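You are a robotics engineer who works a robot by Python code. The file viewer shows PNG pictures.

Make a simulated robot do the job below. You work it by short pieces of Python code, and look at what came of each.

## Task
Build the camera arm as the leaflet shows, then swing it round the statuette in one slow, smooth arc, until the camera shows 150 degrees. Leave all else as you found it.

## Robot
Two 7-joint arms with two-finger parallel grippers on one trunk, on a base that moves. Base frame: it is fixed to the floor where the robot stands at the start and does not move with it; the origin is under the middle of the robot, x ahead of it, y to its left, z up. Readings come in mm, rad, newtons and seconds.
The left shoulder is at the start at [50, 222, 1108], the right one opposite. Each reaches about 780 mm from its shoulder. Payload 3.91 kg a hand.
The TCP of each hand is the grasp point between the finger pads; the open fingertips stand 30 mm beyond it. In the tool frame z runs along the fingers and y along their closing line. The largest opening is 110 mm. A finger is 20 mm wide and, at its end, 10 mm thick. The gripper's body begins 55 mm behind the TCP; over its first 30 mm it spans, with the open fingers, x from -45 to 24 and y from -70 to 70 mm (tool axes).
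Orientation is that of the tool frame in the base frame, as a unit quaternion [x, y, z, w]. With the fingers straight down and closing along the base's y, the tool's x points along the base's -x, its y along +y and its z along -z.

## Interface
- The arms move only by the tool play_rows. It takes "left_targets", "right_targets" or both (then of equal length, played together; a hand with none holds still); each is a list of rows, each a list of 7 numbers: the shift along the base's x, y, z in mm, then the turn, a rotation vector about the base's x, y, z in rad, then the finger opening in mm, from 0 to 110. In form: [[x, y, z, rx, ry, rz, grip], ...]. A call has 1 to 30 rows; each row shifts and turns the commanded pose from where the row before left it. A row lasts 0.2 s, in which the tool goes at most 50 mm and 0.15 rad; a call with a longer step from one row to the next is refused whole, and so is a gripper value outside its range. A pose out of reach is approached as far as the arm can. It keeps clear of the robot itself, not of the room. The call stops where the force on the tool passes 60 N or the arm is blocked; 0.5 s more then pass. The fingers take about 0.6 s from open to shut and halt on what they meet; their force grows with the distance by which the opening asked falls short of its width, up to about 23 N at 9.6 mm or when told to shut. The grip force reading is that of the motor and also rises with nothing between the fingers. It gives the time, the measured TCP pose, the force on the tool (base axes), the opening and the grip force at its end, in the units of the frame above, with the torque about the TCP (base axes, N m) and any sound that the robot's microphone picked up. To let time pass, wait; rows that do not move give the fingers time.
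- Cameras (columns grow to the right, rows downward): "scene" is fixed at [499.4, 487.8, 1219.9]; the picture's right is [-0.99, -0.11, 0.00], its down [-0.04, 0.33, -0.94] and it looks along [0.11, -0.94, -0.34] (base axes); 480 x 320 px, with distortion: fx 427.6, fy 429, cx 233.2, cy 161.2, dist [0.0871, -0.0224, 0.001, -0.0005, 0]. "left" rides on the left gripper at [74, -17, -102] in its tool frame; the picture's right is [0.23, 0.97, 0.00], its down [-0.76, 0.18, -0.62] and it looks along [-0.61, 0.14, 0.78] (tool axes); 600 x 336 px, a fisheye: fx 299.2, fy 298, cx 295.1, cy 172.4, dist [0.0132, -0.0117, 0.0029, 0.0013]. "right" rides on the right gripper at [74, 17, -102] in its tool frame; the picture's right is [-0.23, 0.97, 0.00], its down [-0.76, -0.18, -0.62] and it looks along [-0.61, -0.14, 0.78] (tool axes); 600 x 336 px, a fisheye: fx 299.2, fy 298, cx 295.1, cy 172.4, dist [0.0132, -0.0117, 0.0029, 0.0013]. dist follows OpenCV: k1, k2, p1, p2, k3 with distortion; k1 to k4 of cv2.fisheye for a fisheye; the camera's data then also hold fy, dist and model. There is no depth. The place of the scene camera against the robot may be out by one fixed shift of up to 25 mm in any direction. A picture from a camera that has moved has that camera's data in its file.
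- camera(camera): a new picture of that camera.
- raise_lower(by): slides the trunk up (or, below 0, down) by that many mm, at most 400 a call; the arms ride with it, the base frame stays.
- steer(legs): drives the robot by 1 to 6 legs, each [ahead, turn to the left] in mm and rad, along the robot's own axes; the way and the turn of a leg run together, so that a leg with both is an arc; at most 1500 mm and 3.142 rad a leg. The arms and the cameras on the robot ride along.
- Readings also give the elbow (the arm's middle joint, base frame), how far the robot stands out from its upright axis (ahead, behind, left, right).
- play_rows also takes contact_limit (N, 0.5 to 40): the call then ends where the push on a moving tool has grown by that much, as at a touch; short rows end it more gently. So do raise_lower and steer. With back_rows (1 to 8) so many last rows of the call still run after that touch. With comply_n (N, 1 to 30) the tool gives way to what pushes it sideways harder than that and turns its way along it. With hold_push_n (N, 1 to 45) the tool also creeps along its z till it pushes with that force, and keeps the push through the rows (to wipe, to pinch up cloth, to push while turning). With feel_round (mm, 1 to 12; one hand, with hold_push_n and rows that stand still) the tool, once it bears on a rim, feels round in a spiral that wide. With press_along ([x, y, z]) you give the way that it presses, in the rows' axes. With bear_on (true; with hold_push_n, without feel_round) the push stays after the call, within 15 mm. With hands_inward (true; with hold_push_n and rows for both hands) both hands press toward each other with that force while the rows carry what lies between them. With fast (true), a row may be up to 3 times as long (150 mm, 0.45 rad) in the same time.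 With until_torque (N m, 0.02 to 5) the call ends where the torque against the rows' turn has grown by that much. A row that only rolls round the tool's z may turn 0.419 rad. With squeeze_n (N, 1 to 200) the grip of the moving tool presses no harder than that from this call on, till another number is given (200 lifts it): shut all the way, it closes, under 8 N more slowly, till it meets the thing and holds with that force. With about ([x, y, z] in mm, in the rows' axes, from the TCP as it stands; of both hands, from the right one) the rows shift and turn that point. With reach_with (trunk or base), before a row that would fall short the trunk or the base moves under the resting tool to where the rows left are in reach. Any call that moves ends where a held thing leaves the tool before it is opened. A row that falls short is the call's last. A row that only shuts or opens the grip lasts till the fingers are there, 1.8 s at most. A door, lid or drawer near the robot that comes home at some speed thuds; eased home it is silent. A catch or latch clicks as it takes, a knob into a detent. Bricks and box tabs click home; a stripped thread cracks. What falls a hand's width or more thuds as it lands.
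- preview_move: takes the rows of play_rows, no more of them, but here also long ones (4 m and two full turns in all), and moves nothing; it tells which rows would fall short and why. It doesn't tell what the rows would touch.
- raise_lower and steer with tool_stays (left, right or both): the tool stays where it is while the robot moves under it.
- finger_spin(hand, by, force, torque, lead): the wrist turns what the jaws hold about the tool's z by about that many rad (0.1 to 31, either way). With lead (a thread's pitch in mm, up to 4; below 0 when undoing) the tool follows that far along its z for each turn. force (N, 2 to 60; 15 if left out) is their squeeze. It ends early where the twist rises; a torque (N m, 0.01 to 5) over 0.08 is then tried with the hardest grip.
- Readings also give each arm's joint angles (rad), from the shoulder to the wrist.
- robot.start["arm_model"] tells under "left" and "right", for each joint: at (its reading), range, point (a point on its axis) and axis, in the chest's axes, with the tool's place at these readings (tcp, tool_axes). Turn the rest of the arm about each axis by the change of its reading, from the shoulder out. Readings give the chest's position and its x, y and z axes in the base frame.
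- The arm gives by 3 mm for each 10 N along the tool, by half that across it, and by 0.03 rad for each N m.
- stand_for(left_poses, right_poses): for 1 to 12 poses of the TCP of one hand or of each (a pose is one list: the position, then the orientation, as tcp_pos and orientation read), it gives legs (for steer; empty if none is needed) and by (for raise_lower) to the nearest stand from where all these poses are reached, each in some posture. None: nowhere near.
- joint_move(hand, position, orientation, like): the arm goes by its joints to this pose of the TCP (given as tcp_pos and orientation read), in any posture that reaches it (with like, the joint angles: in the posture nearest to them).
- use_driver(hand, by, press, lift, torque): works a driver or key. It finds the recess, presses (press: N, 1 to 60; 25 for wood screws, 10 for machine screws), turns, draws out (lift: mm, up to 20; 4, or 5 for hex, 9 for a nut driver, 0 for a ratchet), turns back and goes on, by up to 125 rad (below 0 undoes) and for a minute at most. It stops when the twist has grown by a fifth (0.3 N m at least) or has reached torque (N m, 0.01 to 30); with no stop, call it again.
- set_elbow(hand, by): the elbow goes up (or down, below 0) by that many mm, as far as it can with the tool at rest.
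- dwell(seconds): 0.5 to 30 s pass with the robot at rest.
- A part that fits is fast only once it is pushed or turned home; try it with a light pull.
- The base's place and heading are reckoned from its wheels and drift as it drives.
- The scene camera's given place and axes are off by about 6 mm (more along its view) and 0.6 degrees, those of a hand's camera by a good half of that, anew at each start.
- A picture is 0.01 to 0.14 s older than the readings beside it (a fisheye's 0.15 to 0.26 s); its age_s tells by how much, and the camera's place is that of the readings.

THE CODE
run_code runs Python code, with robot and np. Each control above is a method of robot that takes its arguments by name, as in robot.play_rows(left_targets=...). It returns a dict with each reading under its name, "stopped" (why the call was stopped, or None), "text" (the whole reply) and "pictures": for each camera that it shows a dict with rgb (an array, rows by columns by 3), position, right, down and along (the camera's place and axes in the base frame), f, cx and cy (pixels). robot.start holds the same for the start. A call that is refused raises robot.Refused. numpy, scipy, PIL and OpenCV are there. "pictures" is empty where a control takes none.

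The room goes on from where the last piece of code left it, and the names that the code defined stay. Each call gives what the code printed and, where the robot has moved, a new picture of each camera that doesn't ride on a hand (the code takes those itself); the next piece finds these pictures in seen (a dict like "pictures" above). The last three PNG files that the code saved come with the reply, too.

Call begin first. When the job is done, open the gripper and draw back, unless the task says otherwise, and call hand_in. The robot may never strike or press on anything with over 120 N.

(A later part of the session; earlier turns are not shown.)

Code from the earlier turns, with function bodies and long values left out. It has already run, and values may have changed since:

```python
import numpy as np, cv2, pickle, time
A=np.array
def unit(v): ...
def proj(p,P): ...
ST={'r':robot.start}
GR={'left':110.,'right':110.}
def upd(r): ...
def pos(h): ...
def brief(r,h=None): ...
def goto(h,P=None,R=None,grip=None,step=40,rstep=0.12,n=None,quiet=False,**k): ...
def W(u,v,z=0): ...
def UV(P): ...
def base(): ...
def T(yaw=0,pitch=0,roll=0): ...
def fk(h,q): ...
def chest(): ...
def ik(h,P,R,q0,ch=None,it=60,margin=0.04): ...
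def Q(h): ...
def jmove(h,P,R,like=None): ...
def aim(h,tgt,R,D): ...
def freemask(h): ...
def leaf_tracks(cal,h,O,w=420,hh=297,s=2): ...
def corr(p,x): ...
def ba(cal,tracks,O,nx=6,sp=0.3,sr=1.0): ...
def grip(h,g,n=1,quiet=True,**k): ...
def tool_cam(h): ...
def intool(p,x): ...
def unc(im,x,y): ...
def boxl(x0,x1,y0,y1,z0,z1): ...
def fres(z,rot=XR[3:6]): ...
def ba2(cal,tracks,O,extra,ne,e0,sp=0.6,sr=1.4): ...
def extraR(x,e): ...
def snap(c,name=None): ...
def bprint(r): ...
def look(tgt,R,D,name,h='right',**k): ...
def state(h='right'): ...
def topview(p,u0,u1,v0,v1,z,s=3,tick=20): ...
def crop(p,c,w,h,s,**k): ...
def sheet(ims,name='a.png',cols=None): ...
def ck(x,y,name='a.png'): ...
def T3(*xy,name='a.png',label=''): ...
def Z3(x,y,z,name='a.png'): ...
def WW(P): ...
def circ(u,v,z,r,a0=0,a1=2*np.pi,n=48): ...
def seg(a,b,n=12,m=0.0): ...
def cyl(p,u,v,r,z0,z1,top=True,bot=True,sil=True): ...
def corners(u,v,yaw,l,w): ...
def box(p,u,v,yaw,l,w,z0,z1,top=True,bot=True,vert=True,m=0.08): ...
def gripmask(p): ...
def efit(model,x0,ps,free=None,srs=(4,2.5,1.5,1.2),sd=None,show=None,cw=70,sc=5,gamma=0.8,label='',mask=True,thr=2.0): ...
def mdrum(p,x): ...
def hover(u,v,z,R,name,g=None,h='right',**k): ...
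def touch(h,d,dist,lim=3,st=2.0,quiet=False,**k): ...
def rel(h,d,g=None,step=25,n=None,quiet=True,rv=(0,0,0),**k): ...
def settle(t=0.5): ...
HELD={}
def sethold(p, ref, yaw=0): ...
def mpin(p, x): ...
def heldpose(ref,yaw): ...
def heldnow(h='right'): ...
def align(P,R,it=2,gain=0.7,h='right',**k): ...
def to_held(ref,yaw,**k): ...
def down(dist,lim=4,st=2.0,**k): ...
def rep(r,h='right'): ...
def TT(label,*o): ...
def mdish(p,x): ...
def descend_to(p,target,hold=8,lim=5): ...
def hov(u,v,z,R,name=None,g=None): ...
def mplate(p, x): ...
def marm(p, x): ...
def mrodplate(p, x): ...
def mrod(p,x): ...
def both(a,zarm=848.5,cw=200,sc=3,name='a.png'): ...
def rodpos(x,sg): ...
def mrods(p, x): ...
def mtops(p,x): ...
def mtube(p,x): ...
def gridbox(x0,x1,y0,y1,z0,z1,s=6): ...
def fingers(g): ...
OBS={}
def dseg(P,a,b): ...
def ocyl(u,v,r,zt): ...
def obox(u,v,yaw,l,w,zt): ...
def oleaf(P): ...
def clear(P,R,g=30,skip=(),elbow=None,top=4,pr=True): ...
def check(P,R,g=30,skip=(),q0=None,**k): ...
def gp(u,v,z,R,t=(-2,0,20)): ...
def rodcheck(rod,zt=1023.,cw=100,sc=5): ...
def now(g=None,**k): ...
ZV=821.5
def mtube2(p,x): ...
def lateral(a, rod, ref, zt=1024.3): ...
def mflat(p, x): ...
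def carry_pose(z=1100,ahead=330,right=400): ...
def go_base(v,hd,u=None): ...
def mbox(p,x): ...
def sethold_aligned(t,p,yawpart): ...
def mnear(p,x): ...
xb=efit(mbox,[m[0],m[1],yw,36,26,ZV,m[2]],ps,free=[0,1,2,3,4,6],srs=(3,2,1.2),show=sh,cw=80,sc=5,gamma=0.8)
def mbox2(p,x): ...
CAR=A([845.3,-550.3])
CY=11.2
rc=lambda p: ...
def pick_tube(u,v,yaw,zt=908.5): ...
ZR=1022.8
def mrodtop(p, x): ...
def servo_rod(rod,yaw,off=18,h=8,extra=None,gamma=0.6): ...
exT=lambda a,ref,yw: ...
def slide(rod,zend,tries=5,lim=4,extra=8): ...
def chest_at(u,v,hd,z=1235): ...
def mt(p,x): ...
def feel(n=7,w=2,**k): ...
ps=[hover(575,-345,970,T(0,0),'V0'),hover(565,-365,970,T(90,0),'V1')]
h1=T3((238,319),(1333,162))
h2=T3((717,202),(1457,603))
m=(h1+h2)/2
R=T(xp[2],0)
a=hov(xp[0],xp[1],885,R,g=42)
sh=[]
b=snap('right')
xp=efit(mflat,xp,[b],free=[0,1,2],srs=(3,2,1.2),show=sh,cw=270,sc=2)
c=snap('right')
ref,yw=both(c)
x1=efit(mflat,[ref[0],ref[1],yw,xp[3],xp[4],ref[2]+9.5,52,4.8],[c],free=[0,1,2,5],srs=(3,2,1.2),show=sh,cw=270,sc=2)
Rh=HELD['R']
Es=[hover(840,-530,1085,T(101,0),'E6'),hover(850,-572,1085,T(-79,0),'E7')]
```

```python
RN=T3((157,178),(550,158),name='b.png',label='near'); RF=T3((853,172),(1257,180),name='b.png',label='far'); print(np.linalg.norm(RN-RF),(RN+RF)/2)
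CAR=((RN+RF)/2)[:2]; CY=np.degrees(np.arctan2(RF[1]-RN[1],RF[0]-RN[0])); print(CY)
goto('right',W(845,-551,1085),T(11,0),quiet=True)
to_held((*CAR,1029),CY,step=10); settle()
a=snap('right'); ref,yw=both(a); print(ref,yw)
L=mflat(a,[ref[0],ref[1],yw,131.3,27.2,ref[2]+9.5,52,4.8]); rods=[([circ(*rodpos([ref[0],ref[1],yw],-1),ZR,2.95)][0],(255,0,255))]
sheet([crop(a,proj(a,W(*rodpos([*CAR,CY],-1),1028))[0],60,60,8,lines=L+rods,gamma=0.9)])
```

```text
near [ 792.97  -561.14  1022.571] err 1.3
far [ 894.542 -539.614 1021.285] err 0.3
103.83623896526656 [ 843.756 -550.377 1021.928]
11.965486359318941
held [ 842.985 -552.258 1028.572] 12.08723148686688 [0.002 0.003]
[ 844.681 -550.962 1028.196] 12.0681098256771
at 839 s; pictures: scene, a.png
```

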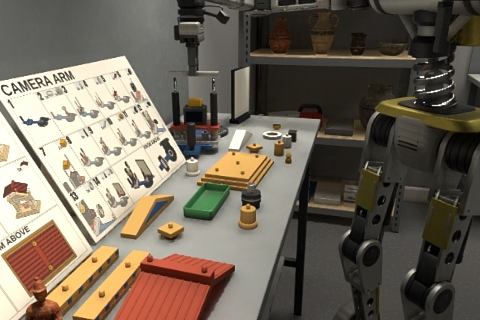

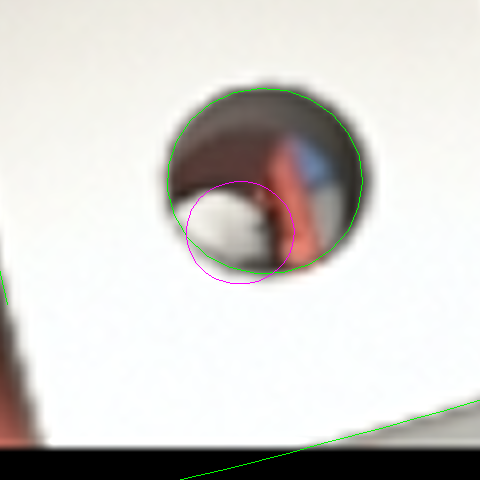

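```python
rel('right',W(-0.45,1.35,0))
r=down(24,3,1.0); rep(settle())
if not r['stopped']: r=down(30,4,1.0)
a=snap('right'); ref,yw=both(a)
sheet([crop(a,proj(a,W(*rodpos([*CAR,CY],s),ref[2]+12))[0],70,70,5,gamma=0.8) for s in (-1,1)])
```

```text
held [ 843.626 -549.609 1004.772] 12.0 [ 0.004 -0.005] tcp z 1034.8 F [-0.3  0.6 -0.7] T [-0.    0.02  0.01] gap 27.3 
held [ 843.626 -549.609 1004.772] 12.0 [ 0.004 -0.005] tcp z 1034.8 F [ 0.1  0.3 -0.3] T [ 0.01 -0.02 -0.01] gap 27.3 
held [ 843.364 -550.954  982.473] 12.0 [ 0.002 -0.006] tcp z 1012.5 F [ 0.5 -0.3  0.2] T [-0.01 -0.08 -0.03] gap 27.3 STOP
  > stopped in row 26 (right hand): the force on the tool changed by as much as was asked
at 851 s; pictures: scene, a.png
```

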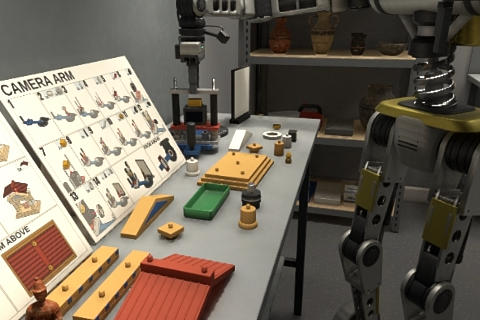

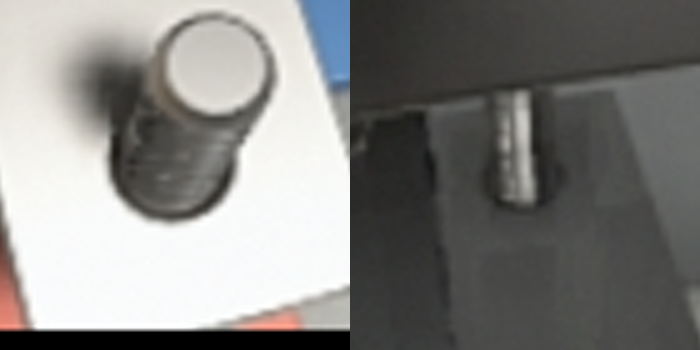

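```python
grip('right',44,3); r=rel('right',[0,0,80],n=10,contact_limit=4)
OBS['bar']=obox(*CAR,12,132,28,993)
goto('right',W(700,-760,1080),T(0,0),quiet=True,grip=46)
ps=[hover(670,-831,930,T(0,0),'Nu0'),hover(665,-831,930,T(80,0),'Nu1'),hover(652,-868,885,T(75,35),'Nu2')]; now()
sheet([crop(p,proj(p,W(666,-831,828))[0],70,70,8,gamma=0.9) for p in ps])
```

```text
uvz [ 651.  -868.6  884.9] elbow [  482. -1096.  1261.] [(34.4, 'table', 'fingers'), (80.4, 'screen', 'body'), (102.2, 'foot', 'fingers'), (121.6, 'gable', 'fingers')]
at 866 s; pictures: scene, a.png
```

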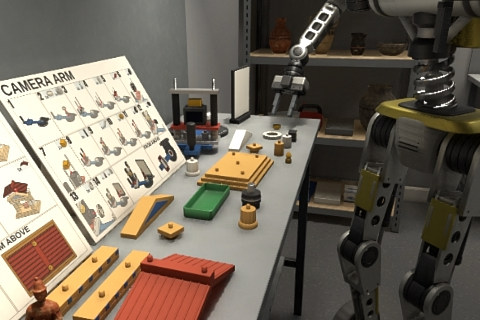

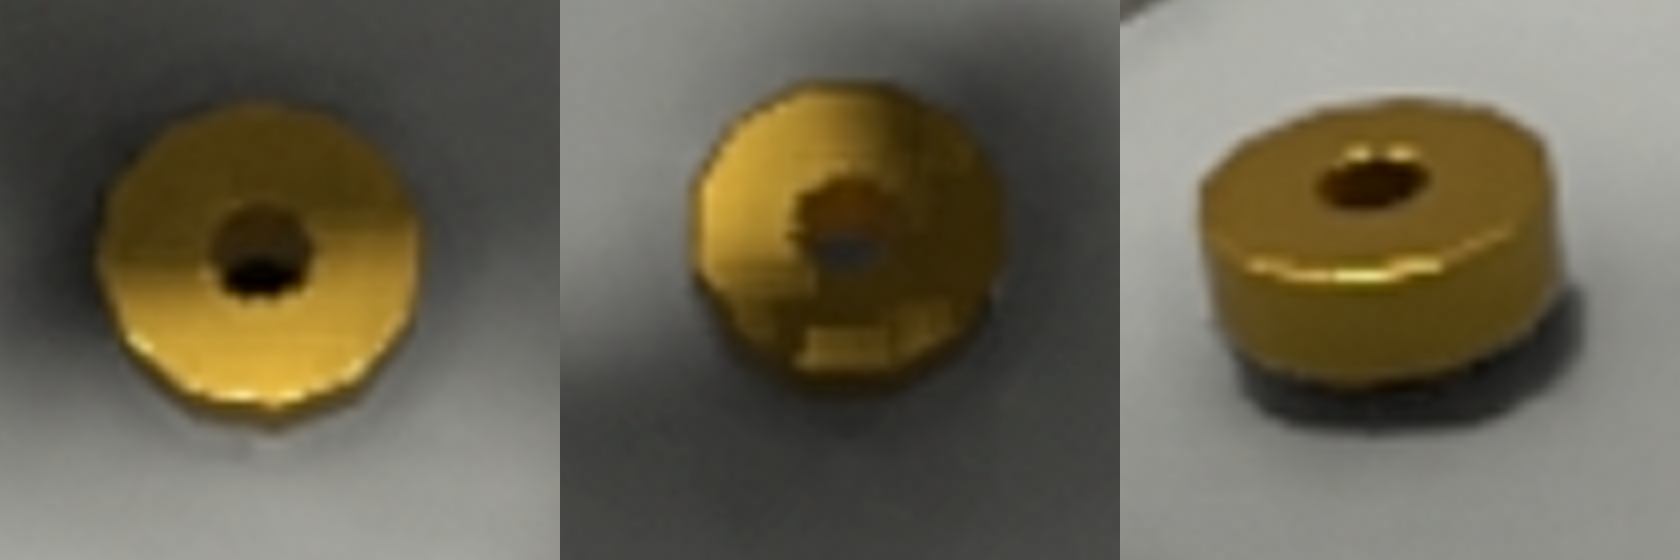

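```python
t=T3((262,248),(847,216),(1373,180),label='nut top')
def mnut(p,x): # u v r ztop rhole zdisc
    cc=UV(p['position']); a=np.arctan2(cc[1]-x[1],cc[0]-x[0])
    return [circ(x[0],x[1],x[3]-0.5,x[2],a+1.3,a+2*np.pi-1.3),circ(x[0],x[1],x[5],x[2],a-1.0,a+1.0,20),circ(x[0],x[1],x[3],x[4],n=24)]
sh=[]; xn=efit(mnut,[t[0],t[1],12.8,t[2],4,t[2]-9],ps,srs=(3,2,1.2),show=sh,cw=60,sc=7); sheet(sh,'b.png')
def pick_nut(u,v,yaw,xn):
    R=T(yaw,0); a=hov(u,v,885,R,g=42); sh=[]; x=xn.copy(); x[:2]=u,v
    x1=efit(mnut,x,[a],free=[0,1],srs=(4,3,2,1.2),show=sh,cw=80,sc=5,gamma=0.8)
    r=descend_to(a,(x1[0],x1[1],855.0)); r=grip('right',0,4,quiet=False); settle(); b=snap('right')
    x2=efit(mnut,x1,[b],free=[0,1],srs=(3,2,1.2),show=sh,cw=80,sc=5,gamma=0.7)
    sethold(b,(x2[0],x2[1],ZV),yaw)
    rel('right',[0,0,30],step=10); settle(); c=snap('right'); ref,yw=both(c); dz=ref[2]-ZV
    x3=efit(mnut,[ref[0],ref[1],x[2],x[3]+dz,x[4],x[5]+dz],[c],free=[0,1],srs=(3,2,1.2),show=sh,cw=80,sc=5,gamma=0.7); print(ref); sheet(sh)
    Rh=HELD['R']; sethold(c,(x3[0],x3[1],ref[2]),yaw); HELD['R']=Rh
goto('right',W(660,-845,930),T(60,0),quiet=True)
pick_nut(xn[0],xn[1],60,xn)
```

```text
nut top [ 666.77  -829.343  835.503] err 1.1
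 [ 666.33 -829.41   13.47  835.48    4.05  826.16] med 0.22
 [ 668.02 -829.59   13.47  835.48    4.05  826.16] med 0.28
corr [  0.801   1.466 -31.944]
at [ 668.04  -828.563  852.9  ] tz [-0.005 -0.003 -1.   ] F [-0.1, 0.6, -0.1]
right pos [ 550.9 -910.6  852.8] z [-0.005 -0.003 -1.   ] y [-0.789  0.614  0.003] F [0.6, 0.3, 0.3] T [0.0, -0.01, 0.01] gap 26.7 gf 23.3
  > right joints allow a turn about the tool's z of: [3.84, -2.618]
 [ 666.43 -828.31   13.47  835.48    4.05  826.16] med 0.32
held at [ 0.289 -0.206 32.742] tilt [ 0.004  0.002 -1.   ]
 [ 665.95 -828.38   13.47  865.99    4.05  856.66] med 0.2
[ 665.902 -828.35   852.008]
held at [ 0.292 -0.263 32.742] tilt [ 0.004  0.001 -1.   ]
at 876 s; pictures: scene, b.png, a.png
```

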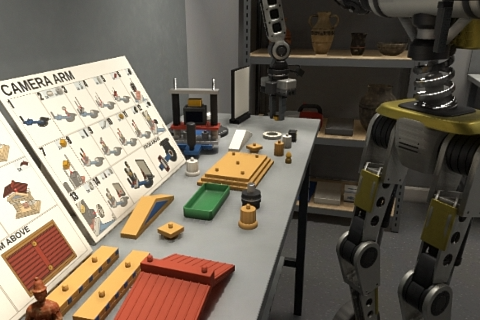

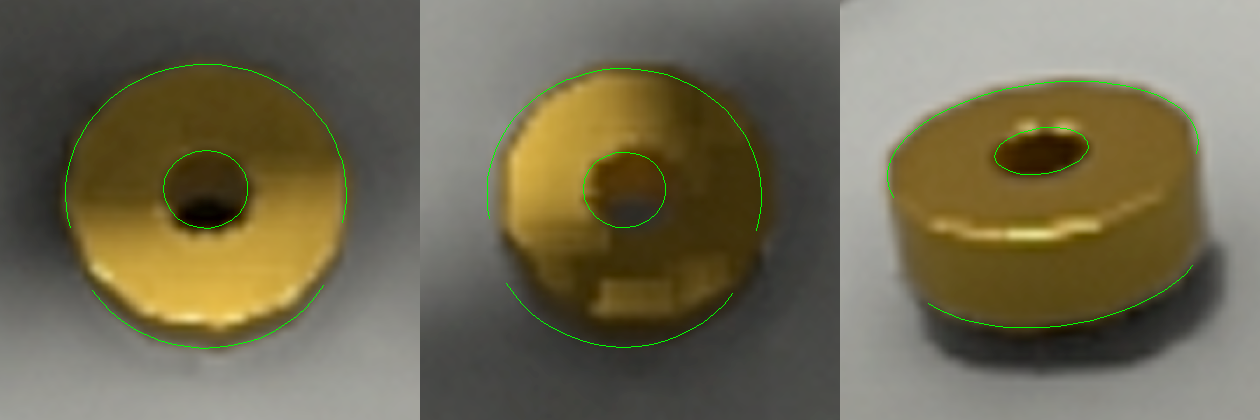

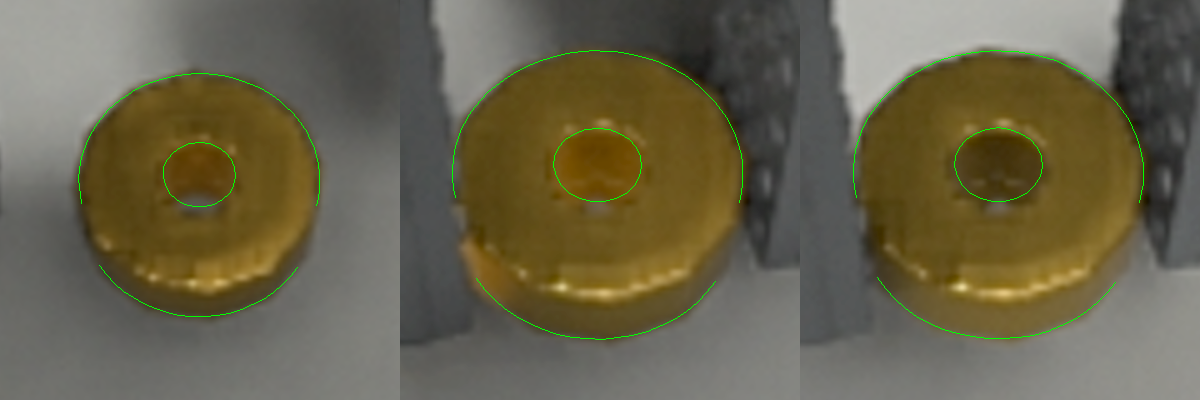

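```python
goto('right',W(680,-800,1085),None,quiet=True,step=35)
P,R=heldpose((RF[0]+4,RF[1]+20,1045),80); goto('right',P,R,quiet=True,step=30); now()
def exN(a,ref,yw): dz=ref[2]-ZV; return mnut(a,[ref[0],ref[1],xn[2],xn[3]+dz,xn[4],xn[5]+dz])
ZR=1022.5
a,ref,x=servo_rod(RF,80,off=20,h=8,extra=exN); state()
```

```text
uvz [ 674.3 -819.2  949.5] elbow [ 662. -821. 1429.] [(53.5, 'screen', 'body'), (99.3, 'table', 'fingers'), (106.2, 'gable', 'fingers'), (125.0, 'cols', 'fingers')]
right pos [ 563.7 -898.1  949.8] z [-0.005  0.015 -1.   ] y [-0.796  0.606  0.013] F [-1.7, -0.2, -0.4] T [-0.03, 0.0, -0.01] gap 26.7 gf 22.9
  > right hand out of reach, approached as far as the arm can: row 1 (row 1: joint 2, 5 at its end (1 is at the shoulder); short by 8.0 mm and 0.017 rad)
  > right joints allow a turn about the tool's z of: [3.84, -6.283]
held [ 878.478 -545.498 1020.661] 78.54840707922675 [-0.002  0.003]
 [ 894.22 -539.43 1022.5 ] med 0.08
held [ 878.427 -546.394 1021.009] rod [ 894.219 -539.431 1022.5  ] shift [15.792  6.963]
uvz [ 878.202 -545.451 1053.3  ] q [-1.045  2.506  0.552  1.171  2.272 -1.189 -0.4  ] elbow [ 712.207 -762.651 1339.6  ] chest z 1231.9
at 884 s; pictures: scene, a.png
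```

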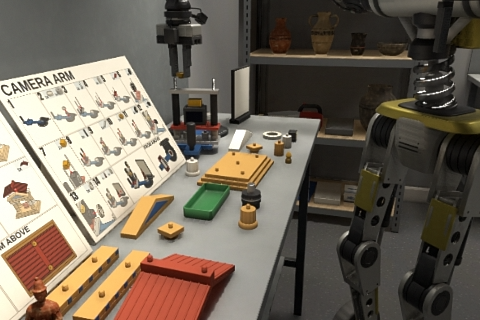

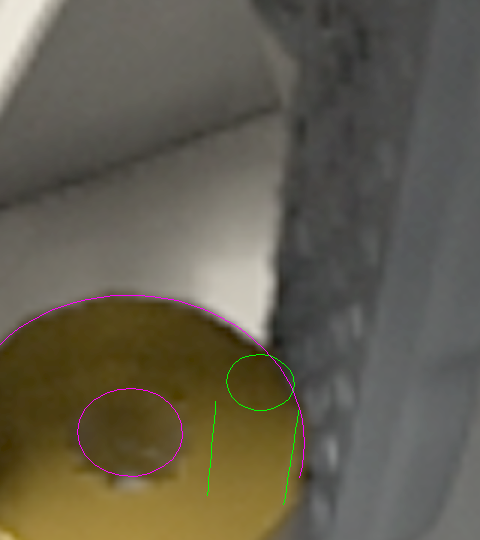

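```python
rep(settle())
class Short(Exception): pass
def play(h,rows,quiet=False,soft=False,**k):
    for i in range(0,len(rows),30):
        r=upd(robot.play_rows(**{h+'_targets':rows[i:i+30]},**k))
        GR[h]=rows[min(i+29,len(rows)-1)][6]
        if r['stopped'] or 'out of reach' in r['text']: break
    bad='out of reach' in r['text'] or (r['stopped'] and not soft)
    if not quiet or bad or r['stopped']: brief(r,h)
    if bad: state(h); raise Short('move did not complete')
    return r
def touch(h,d,dist,lim=3,st=2.0,**k):
    n=int(np.ceil(dist/st)); d=unit(d)*dist/n
    for i in range(0,n,30):
        r=upd(robot.play_rows(right_targets=[list(map(float,d))+[0,0,0,GR[h]]]*min(30,n-i),contact_limit=lim,**k))
        if r['stopped'] or 'out of reach' in r['text']: break
    rep(r); return r
rel('right',[0,0,40],step=10); state()
```

```text
held [ 878.402 -545.959 1020.56 ] 78.5 [-0.     0.002] tcp z 1053.3 F [-0.1 -0.   0. ] T [-0.02 -0.05 -0.01] gap 26.7 
uvz [ 878.057 -545.875 1094.7  ] q [-0.991  2.487  0.609  1.154  2.243 -1.297 -0.394] elbow [ 708.918 -767.435 1350.9  ] chest z 1231.5
at 886 s; pictures: scene
```

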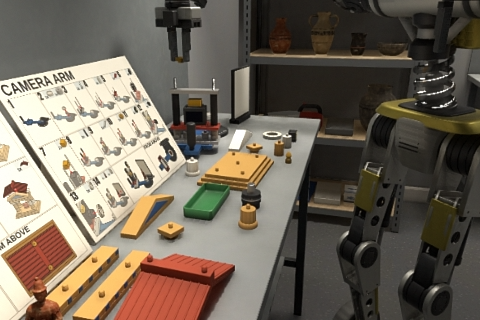

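```python
goto('right',W(780,-690,1130),T(70,0),quiet=True); state()
q,e,pts=ik('right',W(780,-690,1130),T(70,0),[1.4,1.4,-1.2,1.9,1.5,-1.8,0.2]); print(q,e,UV(pts[3]))
r=jmove('right',W(780,-690,1130),T(70,0),q); state()
```

```text
uvz [ 779.324 -689.599 1128.5  ] q [-0.241  1.995  0.262  1.916  1.962 -1.431  0.009] elbow [ 664.815 -954.733 1350.9  ] chest z 1231.5
[ 1.459  1.393 -1.143  1.915  1.661 -1.876  0.11 ] 0.024490893629507807 [ 695.675 -951.614 1231.793]
right pos [ 679.9 -787.3 1130. ] z [ 0.001 -0.002 -1.   ] y [-0.885  0.465 -0.002] F [0.5, -0.2, -1.1] T [-0.06, 0.01, 0.03] gap 26.7 gf 23.2
[ 1.183  1.372 -0.866  1.927  1.611 -1.902  0.112]
uvz [ 779.257 -689.104 1130.   ] q [ 1.183  1.372 -0.866  1.927  1.611 -1.902  0.112] elbow [ 696.321 -949.666 1225.8  ] chest z 1241.1
at 891 s; pictures: scene
```

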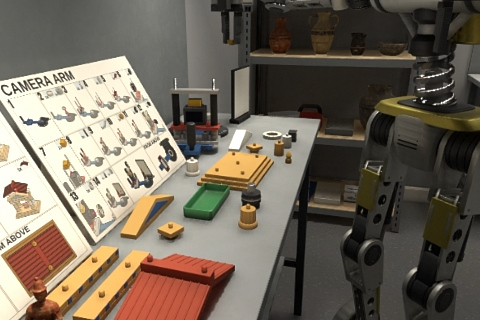

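```python
P,R=heldpose((RF[0]+4,RF[1]+20,1060),80); goto('right',P,R,quiet=True,step=30); now()
a,ref,x=servo_rod(RF,80,off=20,h=8,extra=exN); state()
```

```text
uvz [ 897.8 -520.3 1093.5] elbow [ 730. -748. 1220.] [(42.2, 'rodF', 'fingers'), (61.6, 'wall', 'body'), (70.5, 'bar', 'fingers'), (72.3, 'leaflet', 'body')]
held [ 897.444 -519.489 1030.959] 80.10756180380235 [-0.003 -0.001]
 [ 894.29 -540.62 1022.5 ] med 0.18
held [ 897.564 -522.483 1030.686] rod [ 894.29  -540.615 1022.5  ] shift [ -3.274 -18.132]
uvz [ 897.337 -519.049 1063.5  ] q [ 1.41   0.682 -1.134  0.951  1.267 -1.768 -0.387] elbow [ 729.516 -749.614 1203.   ] chest z 1232.7
at 897 s; pictures: scene, a.png
```

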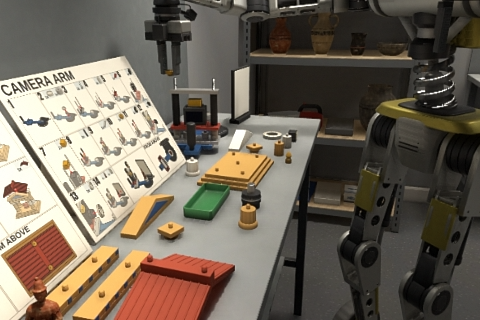

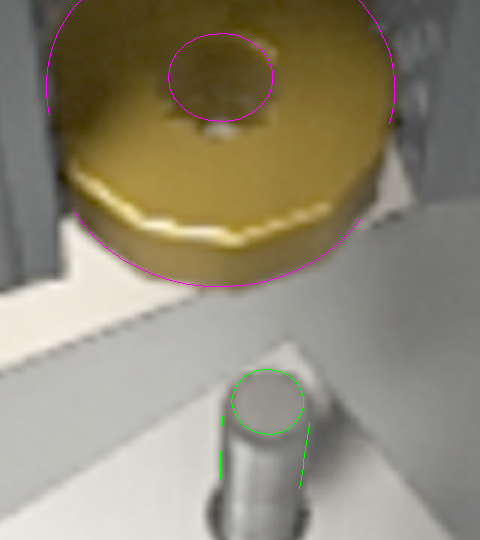

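```python
d=x[:2]-ref[:2]; rel('right',W(d[0],d[1]+0.3,0),step=6); rep(settle())
r=down(20,3,1.0); rep(settle(1))
a=snap('right'); ref,yw=both(a); sheet([crop(a,proj(a,W(*ref))[0],90,110,5,gamma=0.7,lines=cyl(a,ref[0],ref[1],3.9,992,1010,top=False))])
```

```text
held [ 895.263 -537.395 1029.16 ] 80.2 [-0.004  0.   ] tcp z 1061.9 F [-0.4  0.2 -0.6] T [0.02 0.   0.01] gap 26.7 
held [ 896.123 -537.784 1010.26 ] 80.2 [-0.004  0.   ] tcp z 1043.0 F [-0.4  0.7 -0.7] T [-0.01  0.01 -0.04] gap 26.7 
held [ 896.11  -537.684 1010.36 ] 80.2 [-0.004  0.   ] tcp z 1043.1 F [ 0.5  0.5 -0.7] T [-0.02 -0.03  0.  ] gap 26.7
at 904 s; pictures: scene, a.png
```

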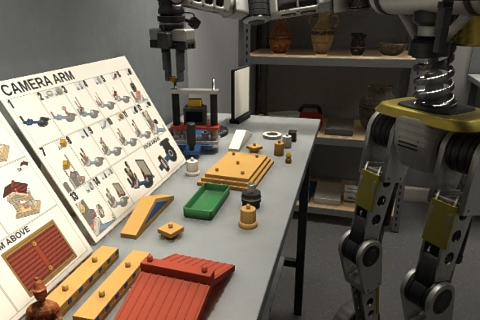

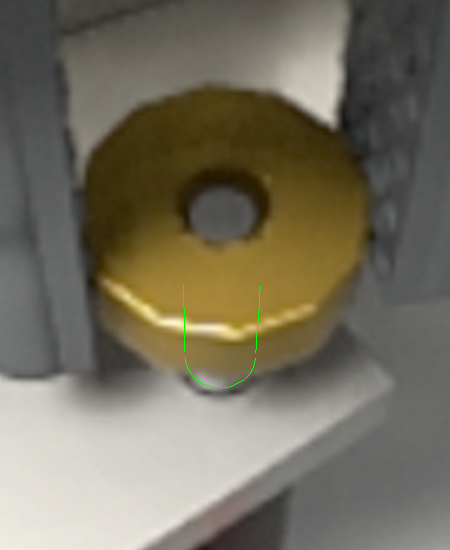

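```python
r=down(24,3,1.0); rep(settle(1))
a=snap('right'); ref,yw=both(a); sheet([crop(a,proj(a,W(*ref))[0]+[0,10],90,110,5,gamma=0.7)])
```

```text
held [ 894.922 -538.994  996.16 ] 80.2 [-0.003  0.002] tcp z 1028.9 F [ 0.3 -0.5 -0.3] T [0.   0.04 0.02] gap 26.7 STOP
  > stopped in row 16 (right hand): the force on the tool changed by as much as was asked
held [ 894.922 -538.994  996.16 ] 80.2 [-0.003  0.002] tcp z 1028.9 F [-0.1  0.2 -1. ] T [ 0.02  0.02 -0.01] gap 26.7
at 909 s; pictures: scene, a.png
```

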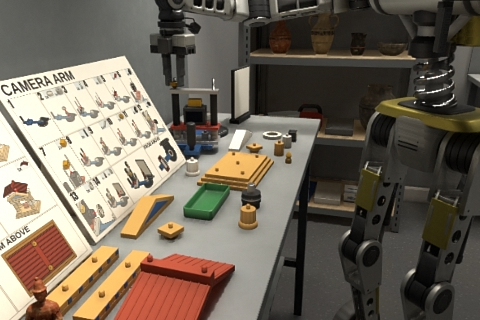

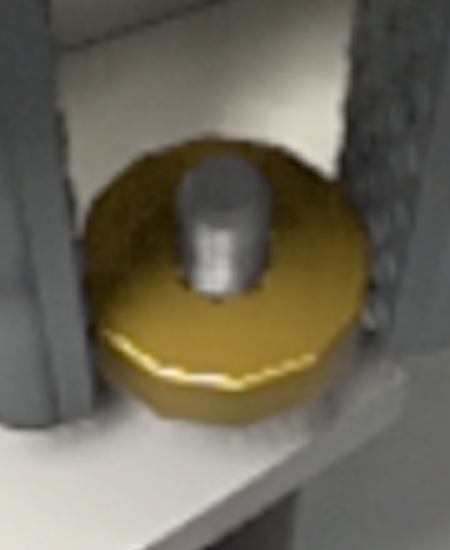

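```python
r=rel('right',[0,0,-2.0],n=2); rep(r)
def spin(by,**k):
    r=upd(robot.finger_spin(hand='right',by=by,**k)); rep(r); GR['right']=r['right_finger_gap']; return r
r=spin(9,force=15,torque=0.25,lead=1.25); state()
a=snap('right'); sheet([crop(a,proj(a,W(RF[0],RF[1],1003))[0],90,110,5,gamma=0.7)])
```

```text
held [ 894.923 -538.902  996.159] 80.2 [-0.003 -0.001] tcp z 1028.9 F [ 0.1 -0.1  3.7] T [-0.05  0.06  0.03] gap 26.7 
held [ 893.598 -538.107  994.957] -75.9 [-0.003  0.003] tcp z 1027.7 F [-0.6 -0.1  0.6] T [-0.02  0.01  0.04] gap 42.5 
  > fingers rolled: 9.006
  > strokes: 4
uvz [ 893.797 -538.398 1027.7  ] q [ 1.019  0.492 -0.318  1.058  0.581 -1.99   2.135] elbow [ 699.273 -725.953 1115.9  ] chest z 1237.0
at 935 s; pictures: scene, a.png
```

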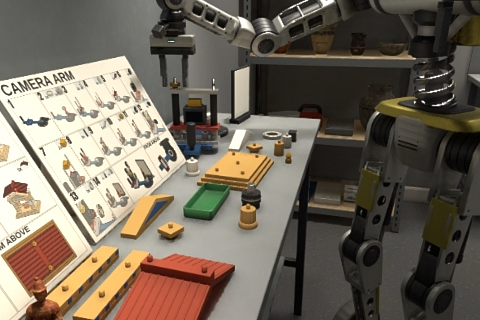

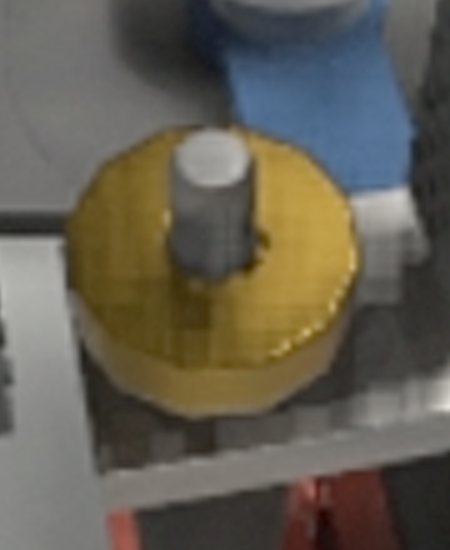

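```python
r=spin(18,force=15,torque=0.25,lead=1.25); state()
a=snap('right'); sheet([crop(a,proj(a,W(RF[0],RF[1],1003))[0],90,110,5,gamma=0.7)])
```

```text
held [ 898.628 -537.296  992.457] -131.7 [0.005 0.006] tcp z 1025.2 F [-0.9 -0.   2.6] T [-0.04  0.03  0.02] gap 26.8 STOP
  > fingers rolled: 4.363
  > strokes: 8
  > stopped: the arm has no room for the strokes
uvz [ 898.626 -537.543 1025.2  ] q [ 1.014  0.414 -0.185  1.014  0.412 -2.007  3.023] elbow [ 691.218 -704.438 1111.6  ] chest z 1239.7
at 984 s; pictures: scene, a.png
```

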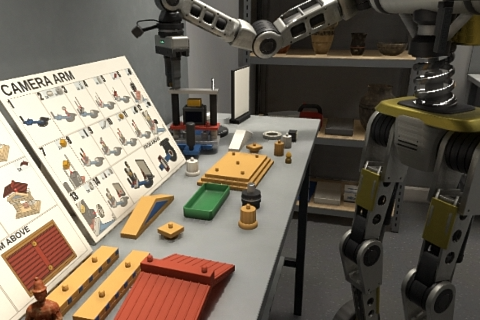

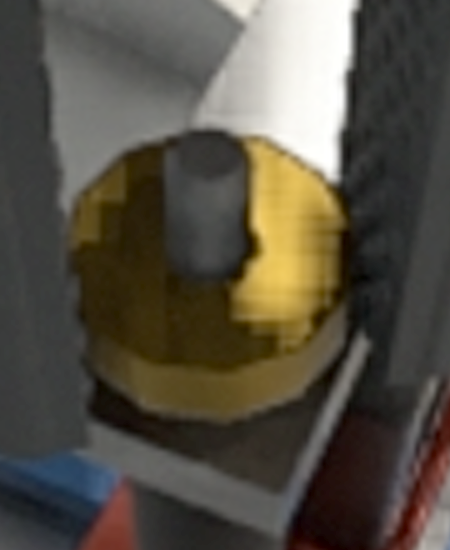

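```python
grip('right',44,3); rel('right',[0,0,40],step=10,contact_limit=4)
r=upd(robot.set_elbow(hand='right',by=100)); state()
rel('right',[0,0,0],rv=[0,0,np.radians(120)]); goto('right',W(895,-539,1075),T(60,0),quiet=True); state()
Es=[hover(845,-551,1080,T(101,0),'E8',g=100),hover(845,-551,1080,T(11,0),'E9'),hover(845,-551,1080,T(-70,0),'E10')]; state()
xb=efit(mflat,[*CAR,12,131.3,27.2,992.3,52,4.8],Es,free=[0,1,2],srs=(6,4,2.5,1.2))
sheet([crop(p,proj(p,W(*CAR,1000))[0],280,140,2,gamma=0.7,lines=mflat(p,xb)) for p in Es])
```

```text
right pos [ 819.2 -652.1 1025.4] z [-0.    -0.004 -1.   ] y [ 0.649 -0.76   0.003] F [-0.6, -0.5, -0.1] T [0.02, 0.01, 0.01] gap 43.9 gf 0.1
  > right hand out of reach, approached as far as the arm can: row 1 (row 1: joint 6, 7 at its end (1 is at the shoulder); short by 11.0 mm and 0.0 rad)
  > right joints allow a turn about the tool's z of: [0.0, -6.283]
uvz [ 899.186 -536.459 1025.4  ] q [ 1.016  0.414 -0.185  1.009  0.41  -2.004  3.021] elbow [ 691.687 -707.907 1110.7  ] chest z 1239.6
Traceback (most recent call last):
  File "code125", line 2, in <module>
    grip('right',44,3); rel('right',[0,0,40],step=10,contact_limit=4)
                        ~~~^^^^^^^^^^^^^^^^^^^^^^^^^^^^^^^^^^^^^^^^^^
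  File "code30", line 5, in rel
    return play(h,[list(map(float,np.r_[d/n,rv/n]))+[GR[h] if g is None else float(g)]]*n,quiet=quiet,**k)
  File "code118", line 11, in play
    if bad: state(h); raise Short('move did not complete')
                      ^^^^^^^^^^^^^^^^^^^^^^^^^^^^^^^^^^^^
Short: move did not complete
at 985 s; pictures: scene
```

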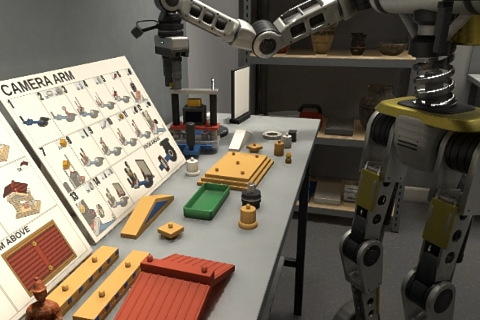

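```python
rel('right',[0,0,0],rv=[0,0,np.radians(60)]); state()
r=upd(robot.set_elbow(hand='right',by=90)); state()
rel('right',[0,0,40],step=10,contact_limit=4)
rel('right',[0,0,0],rv=[0,0,np.radians(100)]); goto('right',W(895,-539,1075),T(60,0),quiet=True); state()
Es=[hover(845,-551,1080,T(101,0),'E8',g=100),hover(845,-551,1080,T(11,0),'E9'),hover(845,-551,1080,T(-70,0),'E10')]; state()
xb=efit(mflat,[*CAR,12,131.3,27.2,992.3,52,4.8],Es,free=[0,1,2],srs=(6,4,2.5,1.2))
sheet([crop(p,proj(p,W(*CAR,1000))[0],280,140,2,gamma=0.7,lines=mflat(p,xb)) for p in Es])
```

```text
uvz [ 899.146 -536.161 1025.5  ] q [ 1.037  0.492 -0.342  1.012  0.592 -1.962  2.049] elbow [ 702.481 -724.308 1122.7  ] chest z 1239.6
uvz [ 899.205 -535.851 1025.8  ] q [ 1.41   0.764 -1.323  1.014  1.401 -1.623  2.283] elbow [ 733.65  -769.742 1200.2  ] chest z 1234.5
uvz [ 894.994 -539.044 1074.1  ] q [ 1.499  0.782 -1.346  1.047  1.436 -1.698  0.003] elbow [ 735.354 -776.373 1231.4  ] chest z 1243.8
uvz [ 843.713 -552.334 1079.4  ] q [ 1.463  0.904 -1.262  1.375  1.461 -1.778  2.473] elbow [ 737.304 -816.171 1213.5  ] chest z 1229.8
 [ 845.63 -549.72   11.63  131.3    27.2   992.3    52.      4.8 ] med 0.33
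at 1005 s; pictures: scene, a.png
```

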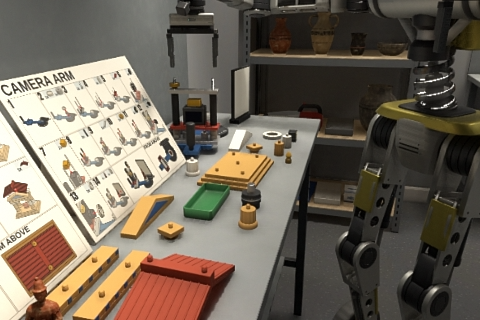

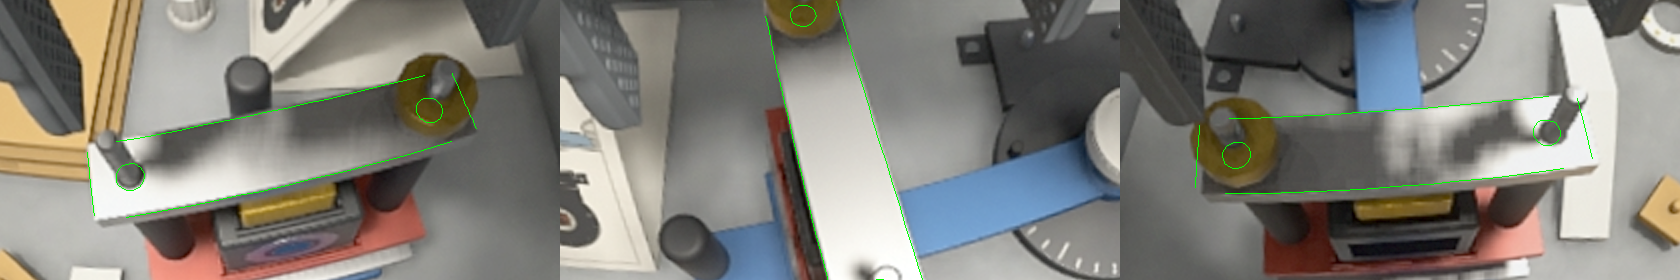

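```python
def center_rod(rod,yaw,z=1062,g=44):
    a=hov(rod[0],rod[1],z,T(yaw,0),g=g); x=efit(mrodtop,[rod[0],rod[1],ZR],[a],free=[0,1],srs=(4,3,2,1.2))
    im=crop(a,proj(a,W(x[0],x[1],ZR))[0]+[0,-15],70,80,5,lines=mrodtop(a,x),gamma=0.7); return a,x,im
def stroke(ang=140,tq=0.12,sq=15,back=True,gopen=38):
    y0=heldnow()[1]
    grip('right',0,4,squeeze_n=sq); z0=pos('right')[2]
    n=int(np.ceil(ang/10)); rows=[[0,0,-1.25*ang/360/n,0,0,-np.radians(ang)/n,0]]*n
    r=upd(robot.play_rows(right_targets=rows,until_torque=tq)); rep(r)
    y1=heldnow()[1]; done=(y0-y1)%360; print('turned',round(done,1))
    if r['stopped']: return r,done
    grip('right',gopen,3)
    if back: rel('right',[0,0,0],rv=[0,0,np.radians(ang)],n=int(np.ceil(ang/20)))
    return r,done
RF=A([*rodpos(xb,1),ZR])
goto('right',W(RF[0],RF[1],1080),T(40,0),quiet=True,grip=44); goto('right',W(RF[0],RF[1],1080),T(130,0),quiet=True)
a,x,im=center_rod(RF,130); sheet([im]); RF=x.copy()
r=descend_to(a,(x[0],x[1],1026.5)); state()
r,dn=stroke(); state()
```

```text
[ 895.94 -538.78 1022.5 ] med 0.19
corr [ -1.537   0.997 -34.788]
at [ 895.166 -538.819 1024.5  ] tz [-0.002 -0.003 -1.   ] F [-0.3, 0.5, -0.7]
uvz [ 895.166 -538.819 1024.5  ] q [ 1.405  0.777 -1.326  1.037  1.403 -1.623 -1.223] elbow [ 734.148 -774.922 1205.1  ] chest z 1236.6
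held [ 894.821 -539.356  991.258] -10.1 [-0.002  0.001] tcp z 1024.0 F [-0.8 -1.7 -2.7] T [-0.05 -0.04 -0.02] gap 25.7 
turned 139.8
uvz [ 894.585 -538.998 1025.1  ] q [ 1.408  0.78  -1.319  1.045  1.405 -1.632 -1.22 ] elbow [ 734.834 -777.755 1203.3  ] chest z 1232.3
at 1025 s; pictures: scene, a.png
```

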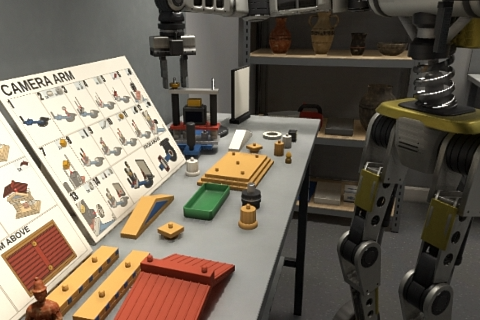

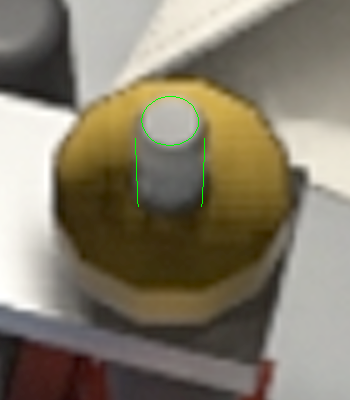

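```python
for i in range(5):
    rel('right',[0,0,0.5])
    r,dn=stroke()
    if r['stopped']: break
state()
```

```text
held [ 895.743 -539.316  992.057] -10.2 [-0.006  0.003] tcp z 1024.8 F [-0.1  0.8  0.7] T [ 0.01 -0.02  0.02] gap 25.4 
turned 140.0
held [ 895.354 -539.158  994.758] -10.0 [-0.004  0.003] tcp z 1027.5 F [-0.5  0.7 -0.2] T [ 0.01 -0.06  0.01] gap 25.6 
turned 140.1
held [ 895.293 -538.973  994.557] -10.3 [-0.006  0.003] tcp z 1027.3 F [ 0.   0.6 -0.1] T [-0.01 -0.04  0.04] gap 25.4 
turned 140.2
held [ 895.592 -538.935  995.057] -9.8 [-0.006  0.003] tcp z 1027.8 F [ 1.  -1.3 -0.2] T [ 0.01 -0.03  0.12] gap 25.3 
turned 139.9
held [ 896.269 -538.832  995.159] 102.7 [-0.002 -0.002] tcp z 1027.9 F [-0.4 -0.2 -0.3] T [ 0.02  0.01 -0.06] gap 25.5 STOP
  > stopped in row 4 (right hand): the torque grew by the amount asked; the commanded pose is now the measured one
turned 27.1
uvz [ 895.932 -538.513 1027.9  ] q [ 1.422  0.782 -1.34   1.044  1.415 -1.627 -0.745] elbow [ 734.518 -778.403 1205.9  ] chest z 1234.4
at 1063 s; pictures: scene
```

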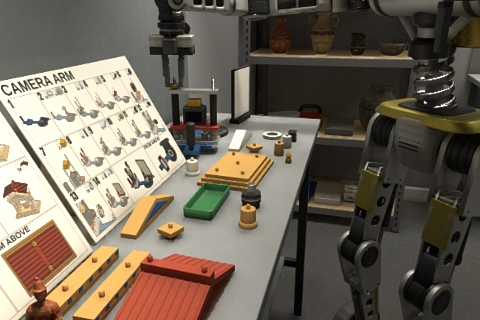

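```python
def snug(maxang=80,tmax=0.33):
    grip('right',0,3,squeeze_n=200)
    for i in range(int(maxang/8)):
        r=upd(robot.play_rows(right_targets=[[0,0,0,0,0,-np.radians(4),0]]*2+[[0,0,0,0,0,0,0]]*2))
        print(round(heldnow()[1],1),'T',r['right_torque'],'F',r['right_wrist_force'],r['right_finger_gap'],[l for l in r['text'].split('\n') if 'heard' in l],r['stopped'])
        if abs(r['right_torque'][2])>tmax or r['stopped']: break
    return r
r=snug(64)
```

```text
95.0 T [-0.05, 0.0, 0.1] F [-0.5, -0.5, -0.1] 25.4 [] None
86.9 T [-0.01, 0.01, 0.11] F [1.3, -0.1, -0.1] 25.4 [] None
79.1 T [0.02, 0.01, 0.05] F [-0.5, -2.7, 0.7] 25.4 [] None
71.1 T [0.01, -0.01, 0.15] F [0.3, -1.0, -0.7] 25.4 [] None
62.9 T [-0.01, 0.02, 0.1] F [-0.3, -1.2, -0.3] 25.4 [] None
55.1 T [-0.02, -0.02, 0.14] F [0.3, -3.4, 0.4] 25.4 [] None
47.0 T [-0.02, -0.03, 0.14] F [1.3, -2.5, 0.4] 25.4 [] None
39.1 T [0.05, -0.01, 0.13] F [-0.2, -2.2, -0.7] 25.4 [] None
at 1071 s; pictures: scene
```

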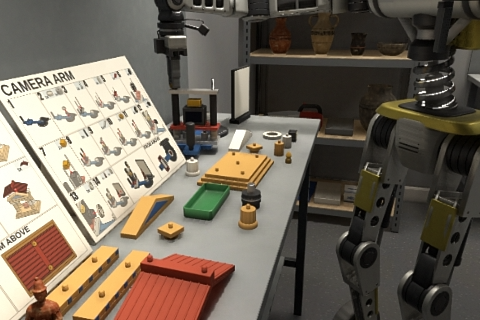

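```python
grip('right',38,3); rel('right',[0,0,-2],rv=[0,0,np.radians(90)],n=5); grip('right',0,4); settle(); a=snap('right'); rep(ST['r'])
r=snug(120); b=snap('right')
sheet([crop(p,proj(p,p['tcp']+[0,0,-22])[0],100,110,5,gamma=0.7) for p in (a,b)])
```

```text
held [ 896.622 -539.129  992.259] 128.9 [-0.    -0.002] tcp z 1025.0 F [-0.8 -0.5  1. ] T [-0.01 -0.    0.03] gap 25.1 
120.9 T [-0.06, -0.01, 0.19] F [0.0, -2.5, 0.2] 25.1 [] None
113.2 T [-0.01, 0.0, 0.14] F [1.6, -2.5, 1.2] 25.1 [] None
105.3 T [0.0, -0.03, 0.15] F [1.4, -0.8, -0.7] 25.1 [] None
97.2 T [0.04, 0.02, 0.16] F [0.9, -1.0, 0.2] 25.1 [] None
89.3 T [0.0, -0.08, 0.23] F [0.6, -0.7, 0.1] 25.1 [] None
81.3 T [0.0, -0.04, 0.21] F [1.2, -0.6, 0.6] 25.1 [] None
73.2 T [-0.04, -0.02, 0.22] F [0.8, 0.5, 0.3] 25.1 [] None
65.3 T [0.02, -0.08, 0.32] F [3.4, 0.0, 0.0] 25.8 [] None
57.3 T [0.03, -0.03, 0.27] F [2.0, -0.7, 0.0] 26.8 [] None
49.1 T [-0.03, 0.0, 0.18] F [1.1, -0.2, -0.2] 27.0 [] None
40.9 T [-0.01, 0.01, 0.05] F [0.6, -2.6, 0.0] 26.8 [] None
32.9 T [0.04, -0.02, -0.02] F [0.8, -0.3, 0.6] 25.9 [] None
25.6 T [-0.04, -0.04, 0.38] F [1.0, -2.5, 0.1] 25.2 [] None
at 1088 s; pictures: scene, a.png
```

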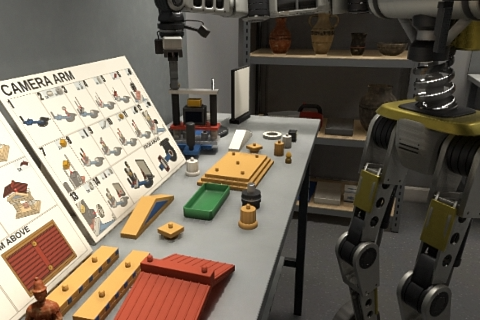

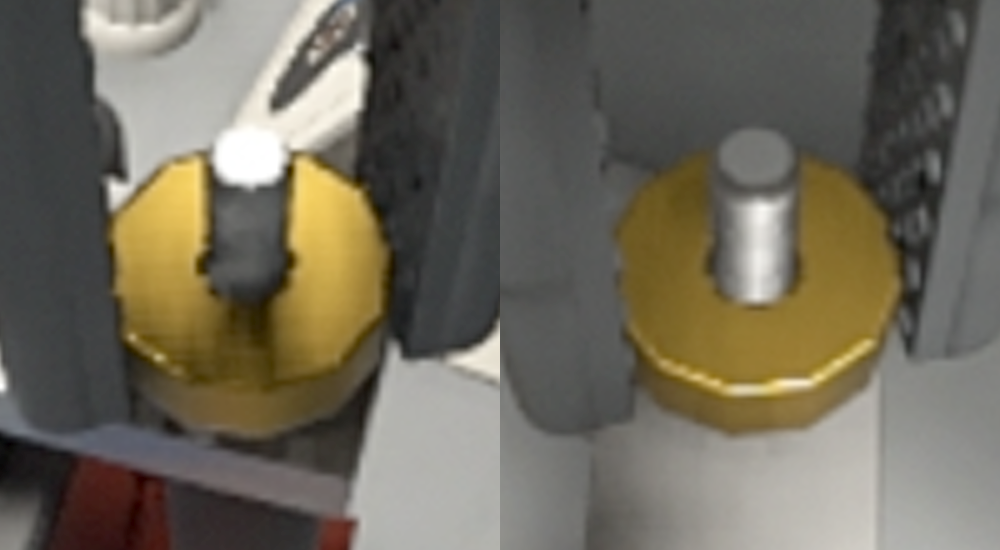

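```python
rel('right',[0,0,0],rv=[0,0,np.radians(3)]); grip('right',44,3); rel('right',[0,0,45],step=10,contact_limit=4)
OBS['nutF']=ocyl(RF[0],RF[1],14,1007)
goto('right',W(880,-600,1075),T(90,20),quiet=True,grip=90)
R=T(101,52); P=aim('right',W(RF[0],RF[1],998),R,185); check(P,R,90)
goto('right',P,R,quiet=True); settle(); a=snap('right'); now()
def ruler(u,v,zs,r): return [circ(u,v,z,r) for z in zs]
sheet([crop(a,proj(a,W(RF[0],RF[1],1000))[0],80,80,8,gamma=0.6),crop(a,proj(a,W(RF[0],RF[1],1000))[0],80,80,8,gamma=0.6,lines=ruler(RF[0],RF[1],[997,1006.2],13.4)+ruler(RF[0],RF[1],[ZR],3)+mflat(a,xb)[:4])])
```

```text
ik 0.0 [ 1.07  1.24 -1.11  1.22  2.28 -1.09 -1.26] elbow [ 708. -919. 1179.] [(27.8, 'bar', 'fingers'), (39.2, 'nutF', 'fingers'), (42.8, 'rodF', 'fingers'), (46.4, 'rodN', 'fingers')]
uvz [ 901.9 -589.7 1039.6] elbow [ 711. -921. 1181.] [(27.2, 'bar', 'fingers'), (38.2, 'nutF', 'fingers'), (41.8, 'rodF', 'fingers'), (45.3, 'rodN', 'fingers')]
at 1096 s; pictures: scene, a.png
```

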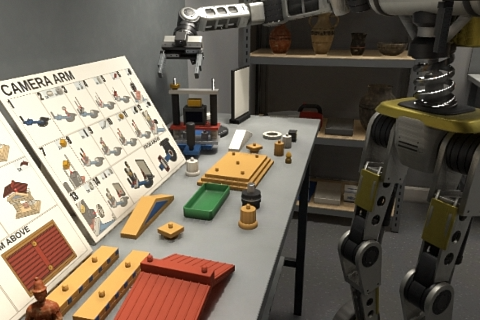

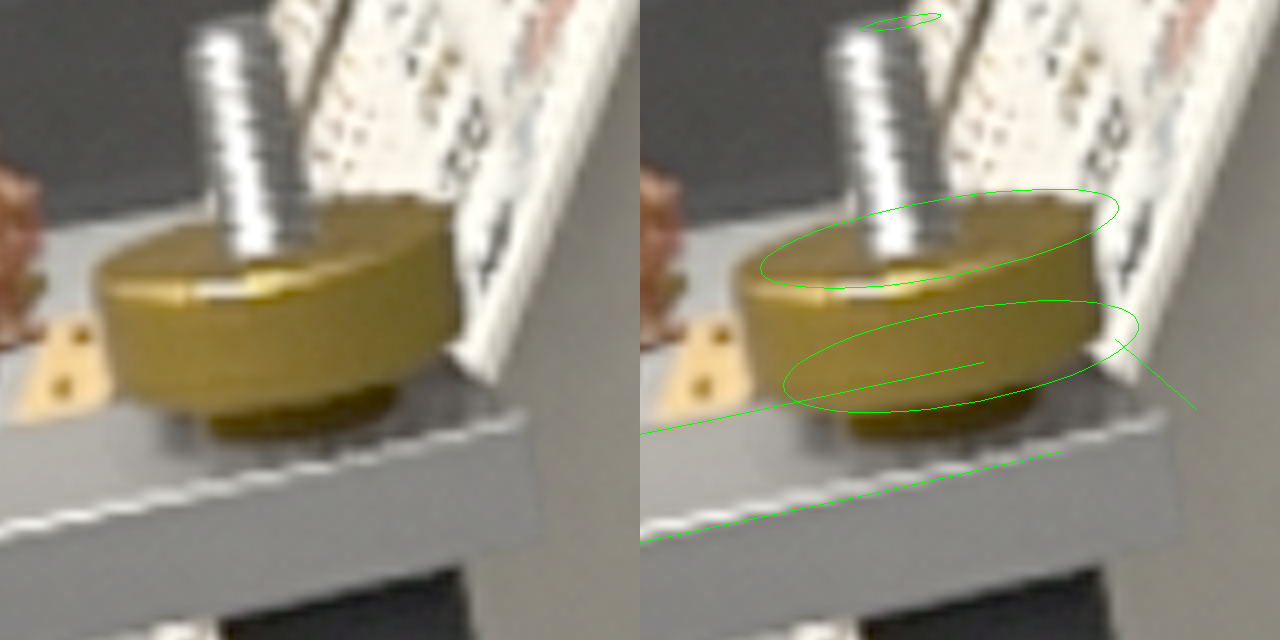

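```python
goto('right',W(880,-620,1100),T(80,10),quiet=True,grip=44); goto('right',carry_pose(1110),T(0,0),quiet=True); state()
go_base(-110,90,u=240); state()
goto('right',W(700,250,1040),T(20,0),quiet=True)
ps=[hover(725,270,975,T(0,0),'LN0'),hover(725,265,975,T(-50,0),'LN1')]; state()
sheet([crop(p,proj(p,W(725,262,835))[0],220,170,4,gamma=0.7,pts=[W(744,263,836)]) for p in ps])
```

```text
uvz [ 767.223 -724.738 1110.1  ] q [ 1.353  1.555 -1.124  2.033  1.667 -1.77   1.286] elbow [ 668.169 -992.221 1236.7  ] chest z 1235.1
base uv [ 230.488 -112.028] hd 91.29 None stands [390.0, 293.0, 566.0, 580.0]
uvz [ 630.78   229.182 1109.9  ] q [ 1.351  1.553 -1.122  2.033  1.667 -1.772  1.286] elbow [ 748.871  -27.005 1237.5  ] chest z 1236.8
uvz [725.943 266.469 976.1  ] q [ 1.063  1.517 -1.264  1.646  1.531 -1.372  2.588] elbow [ 746.111  -14.058 1225.7  ] chest z 1235.3
at 1113 s; pictures: scene, a.png
```

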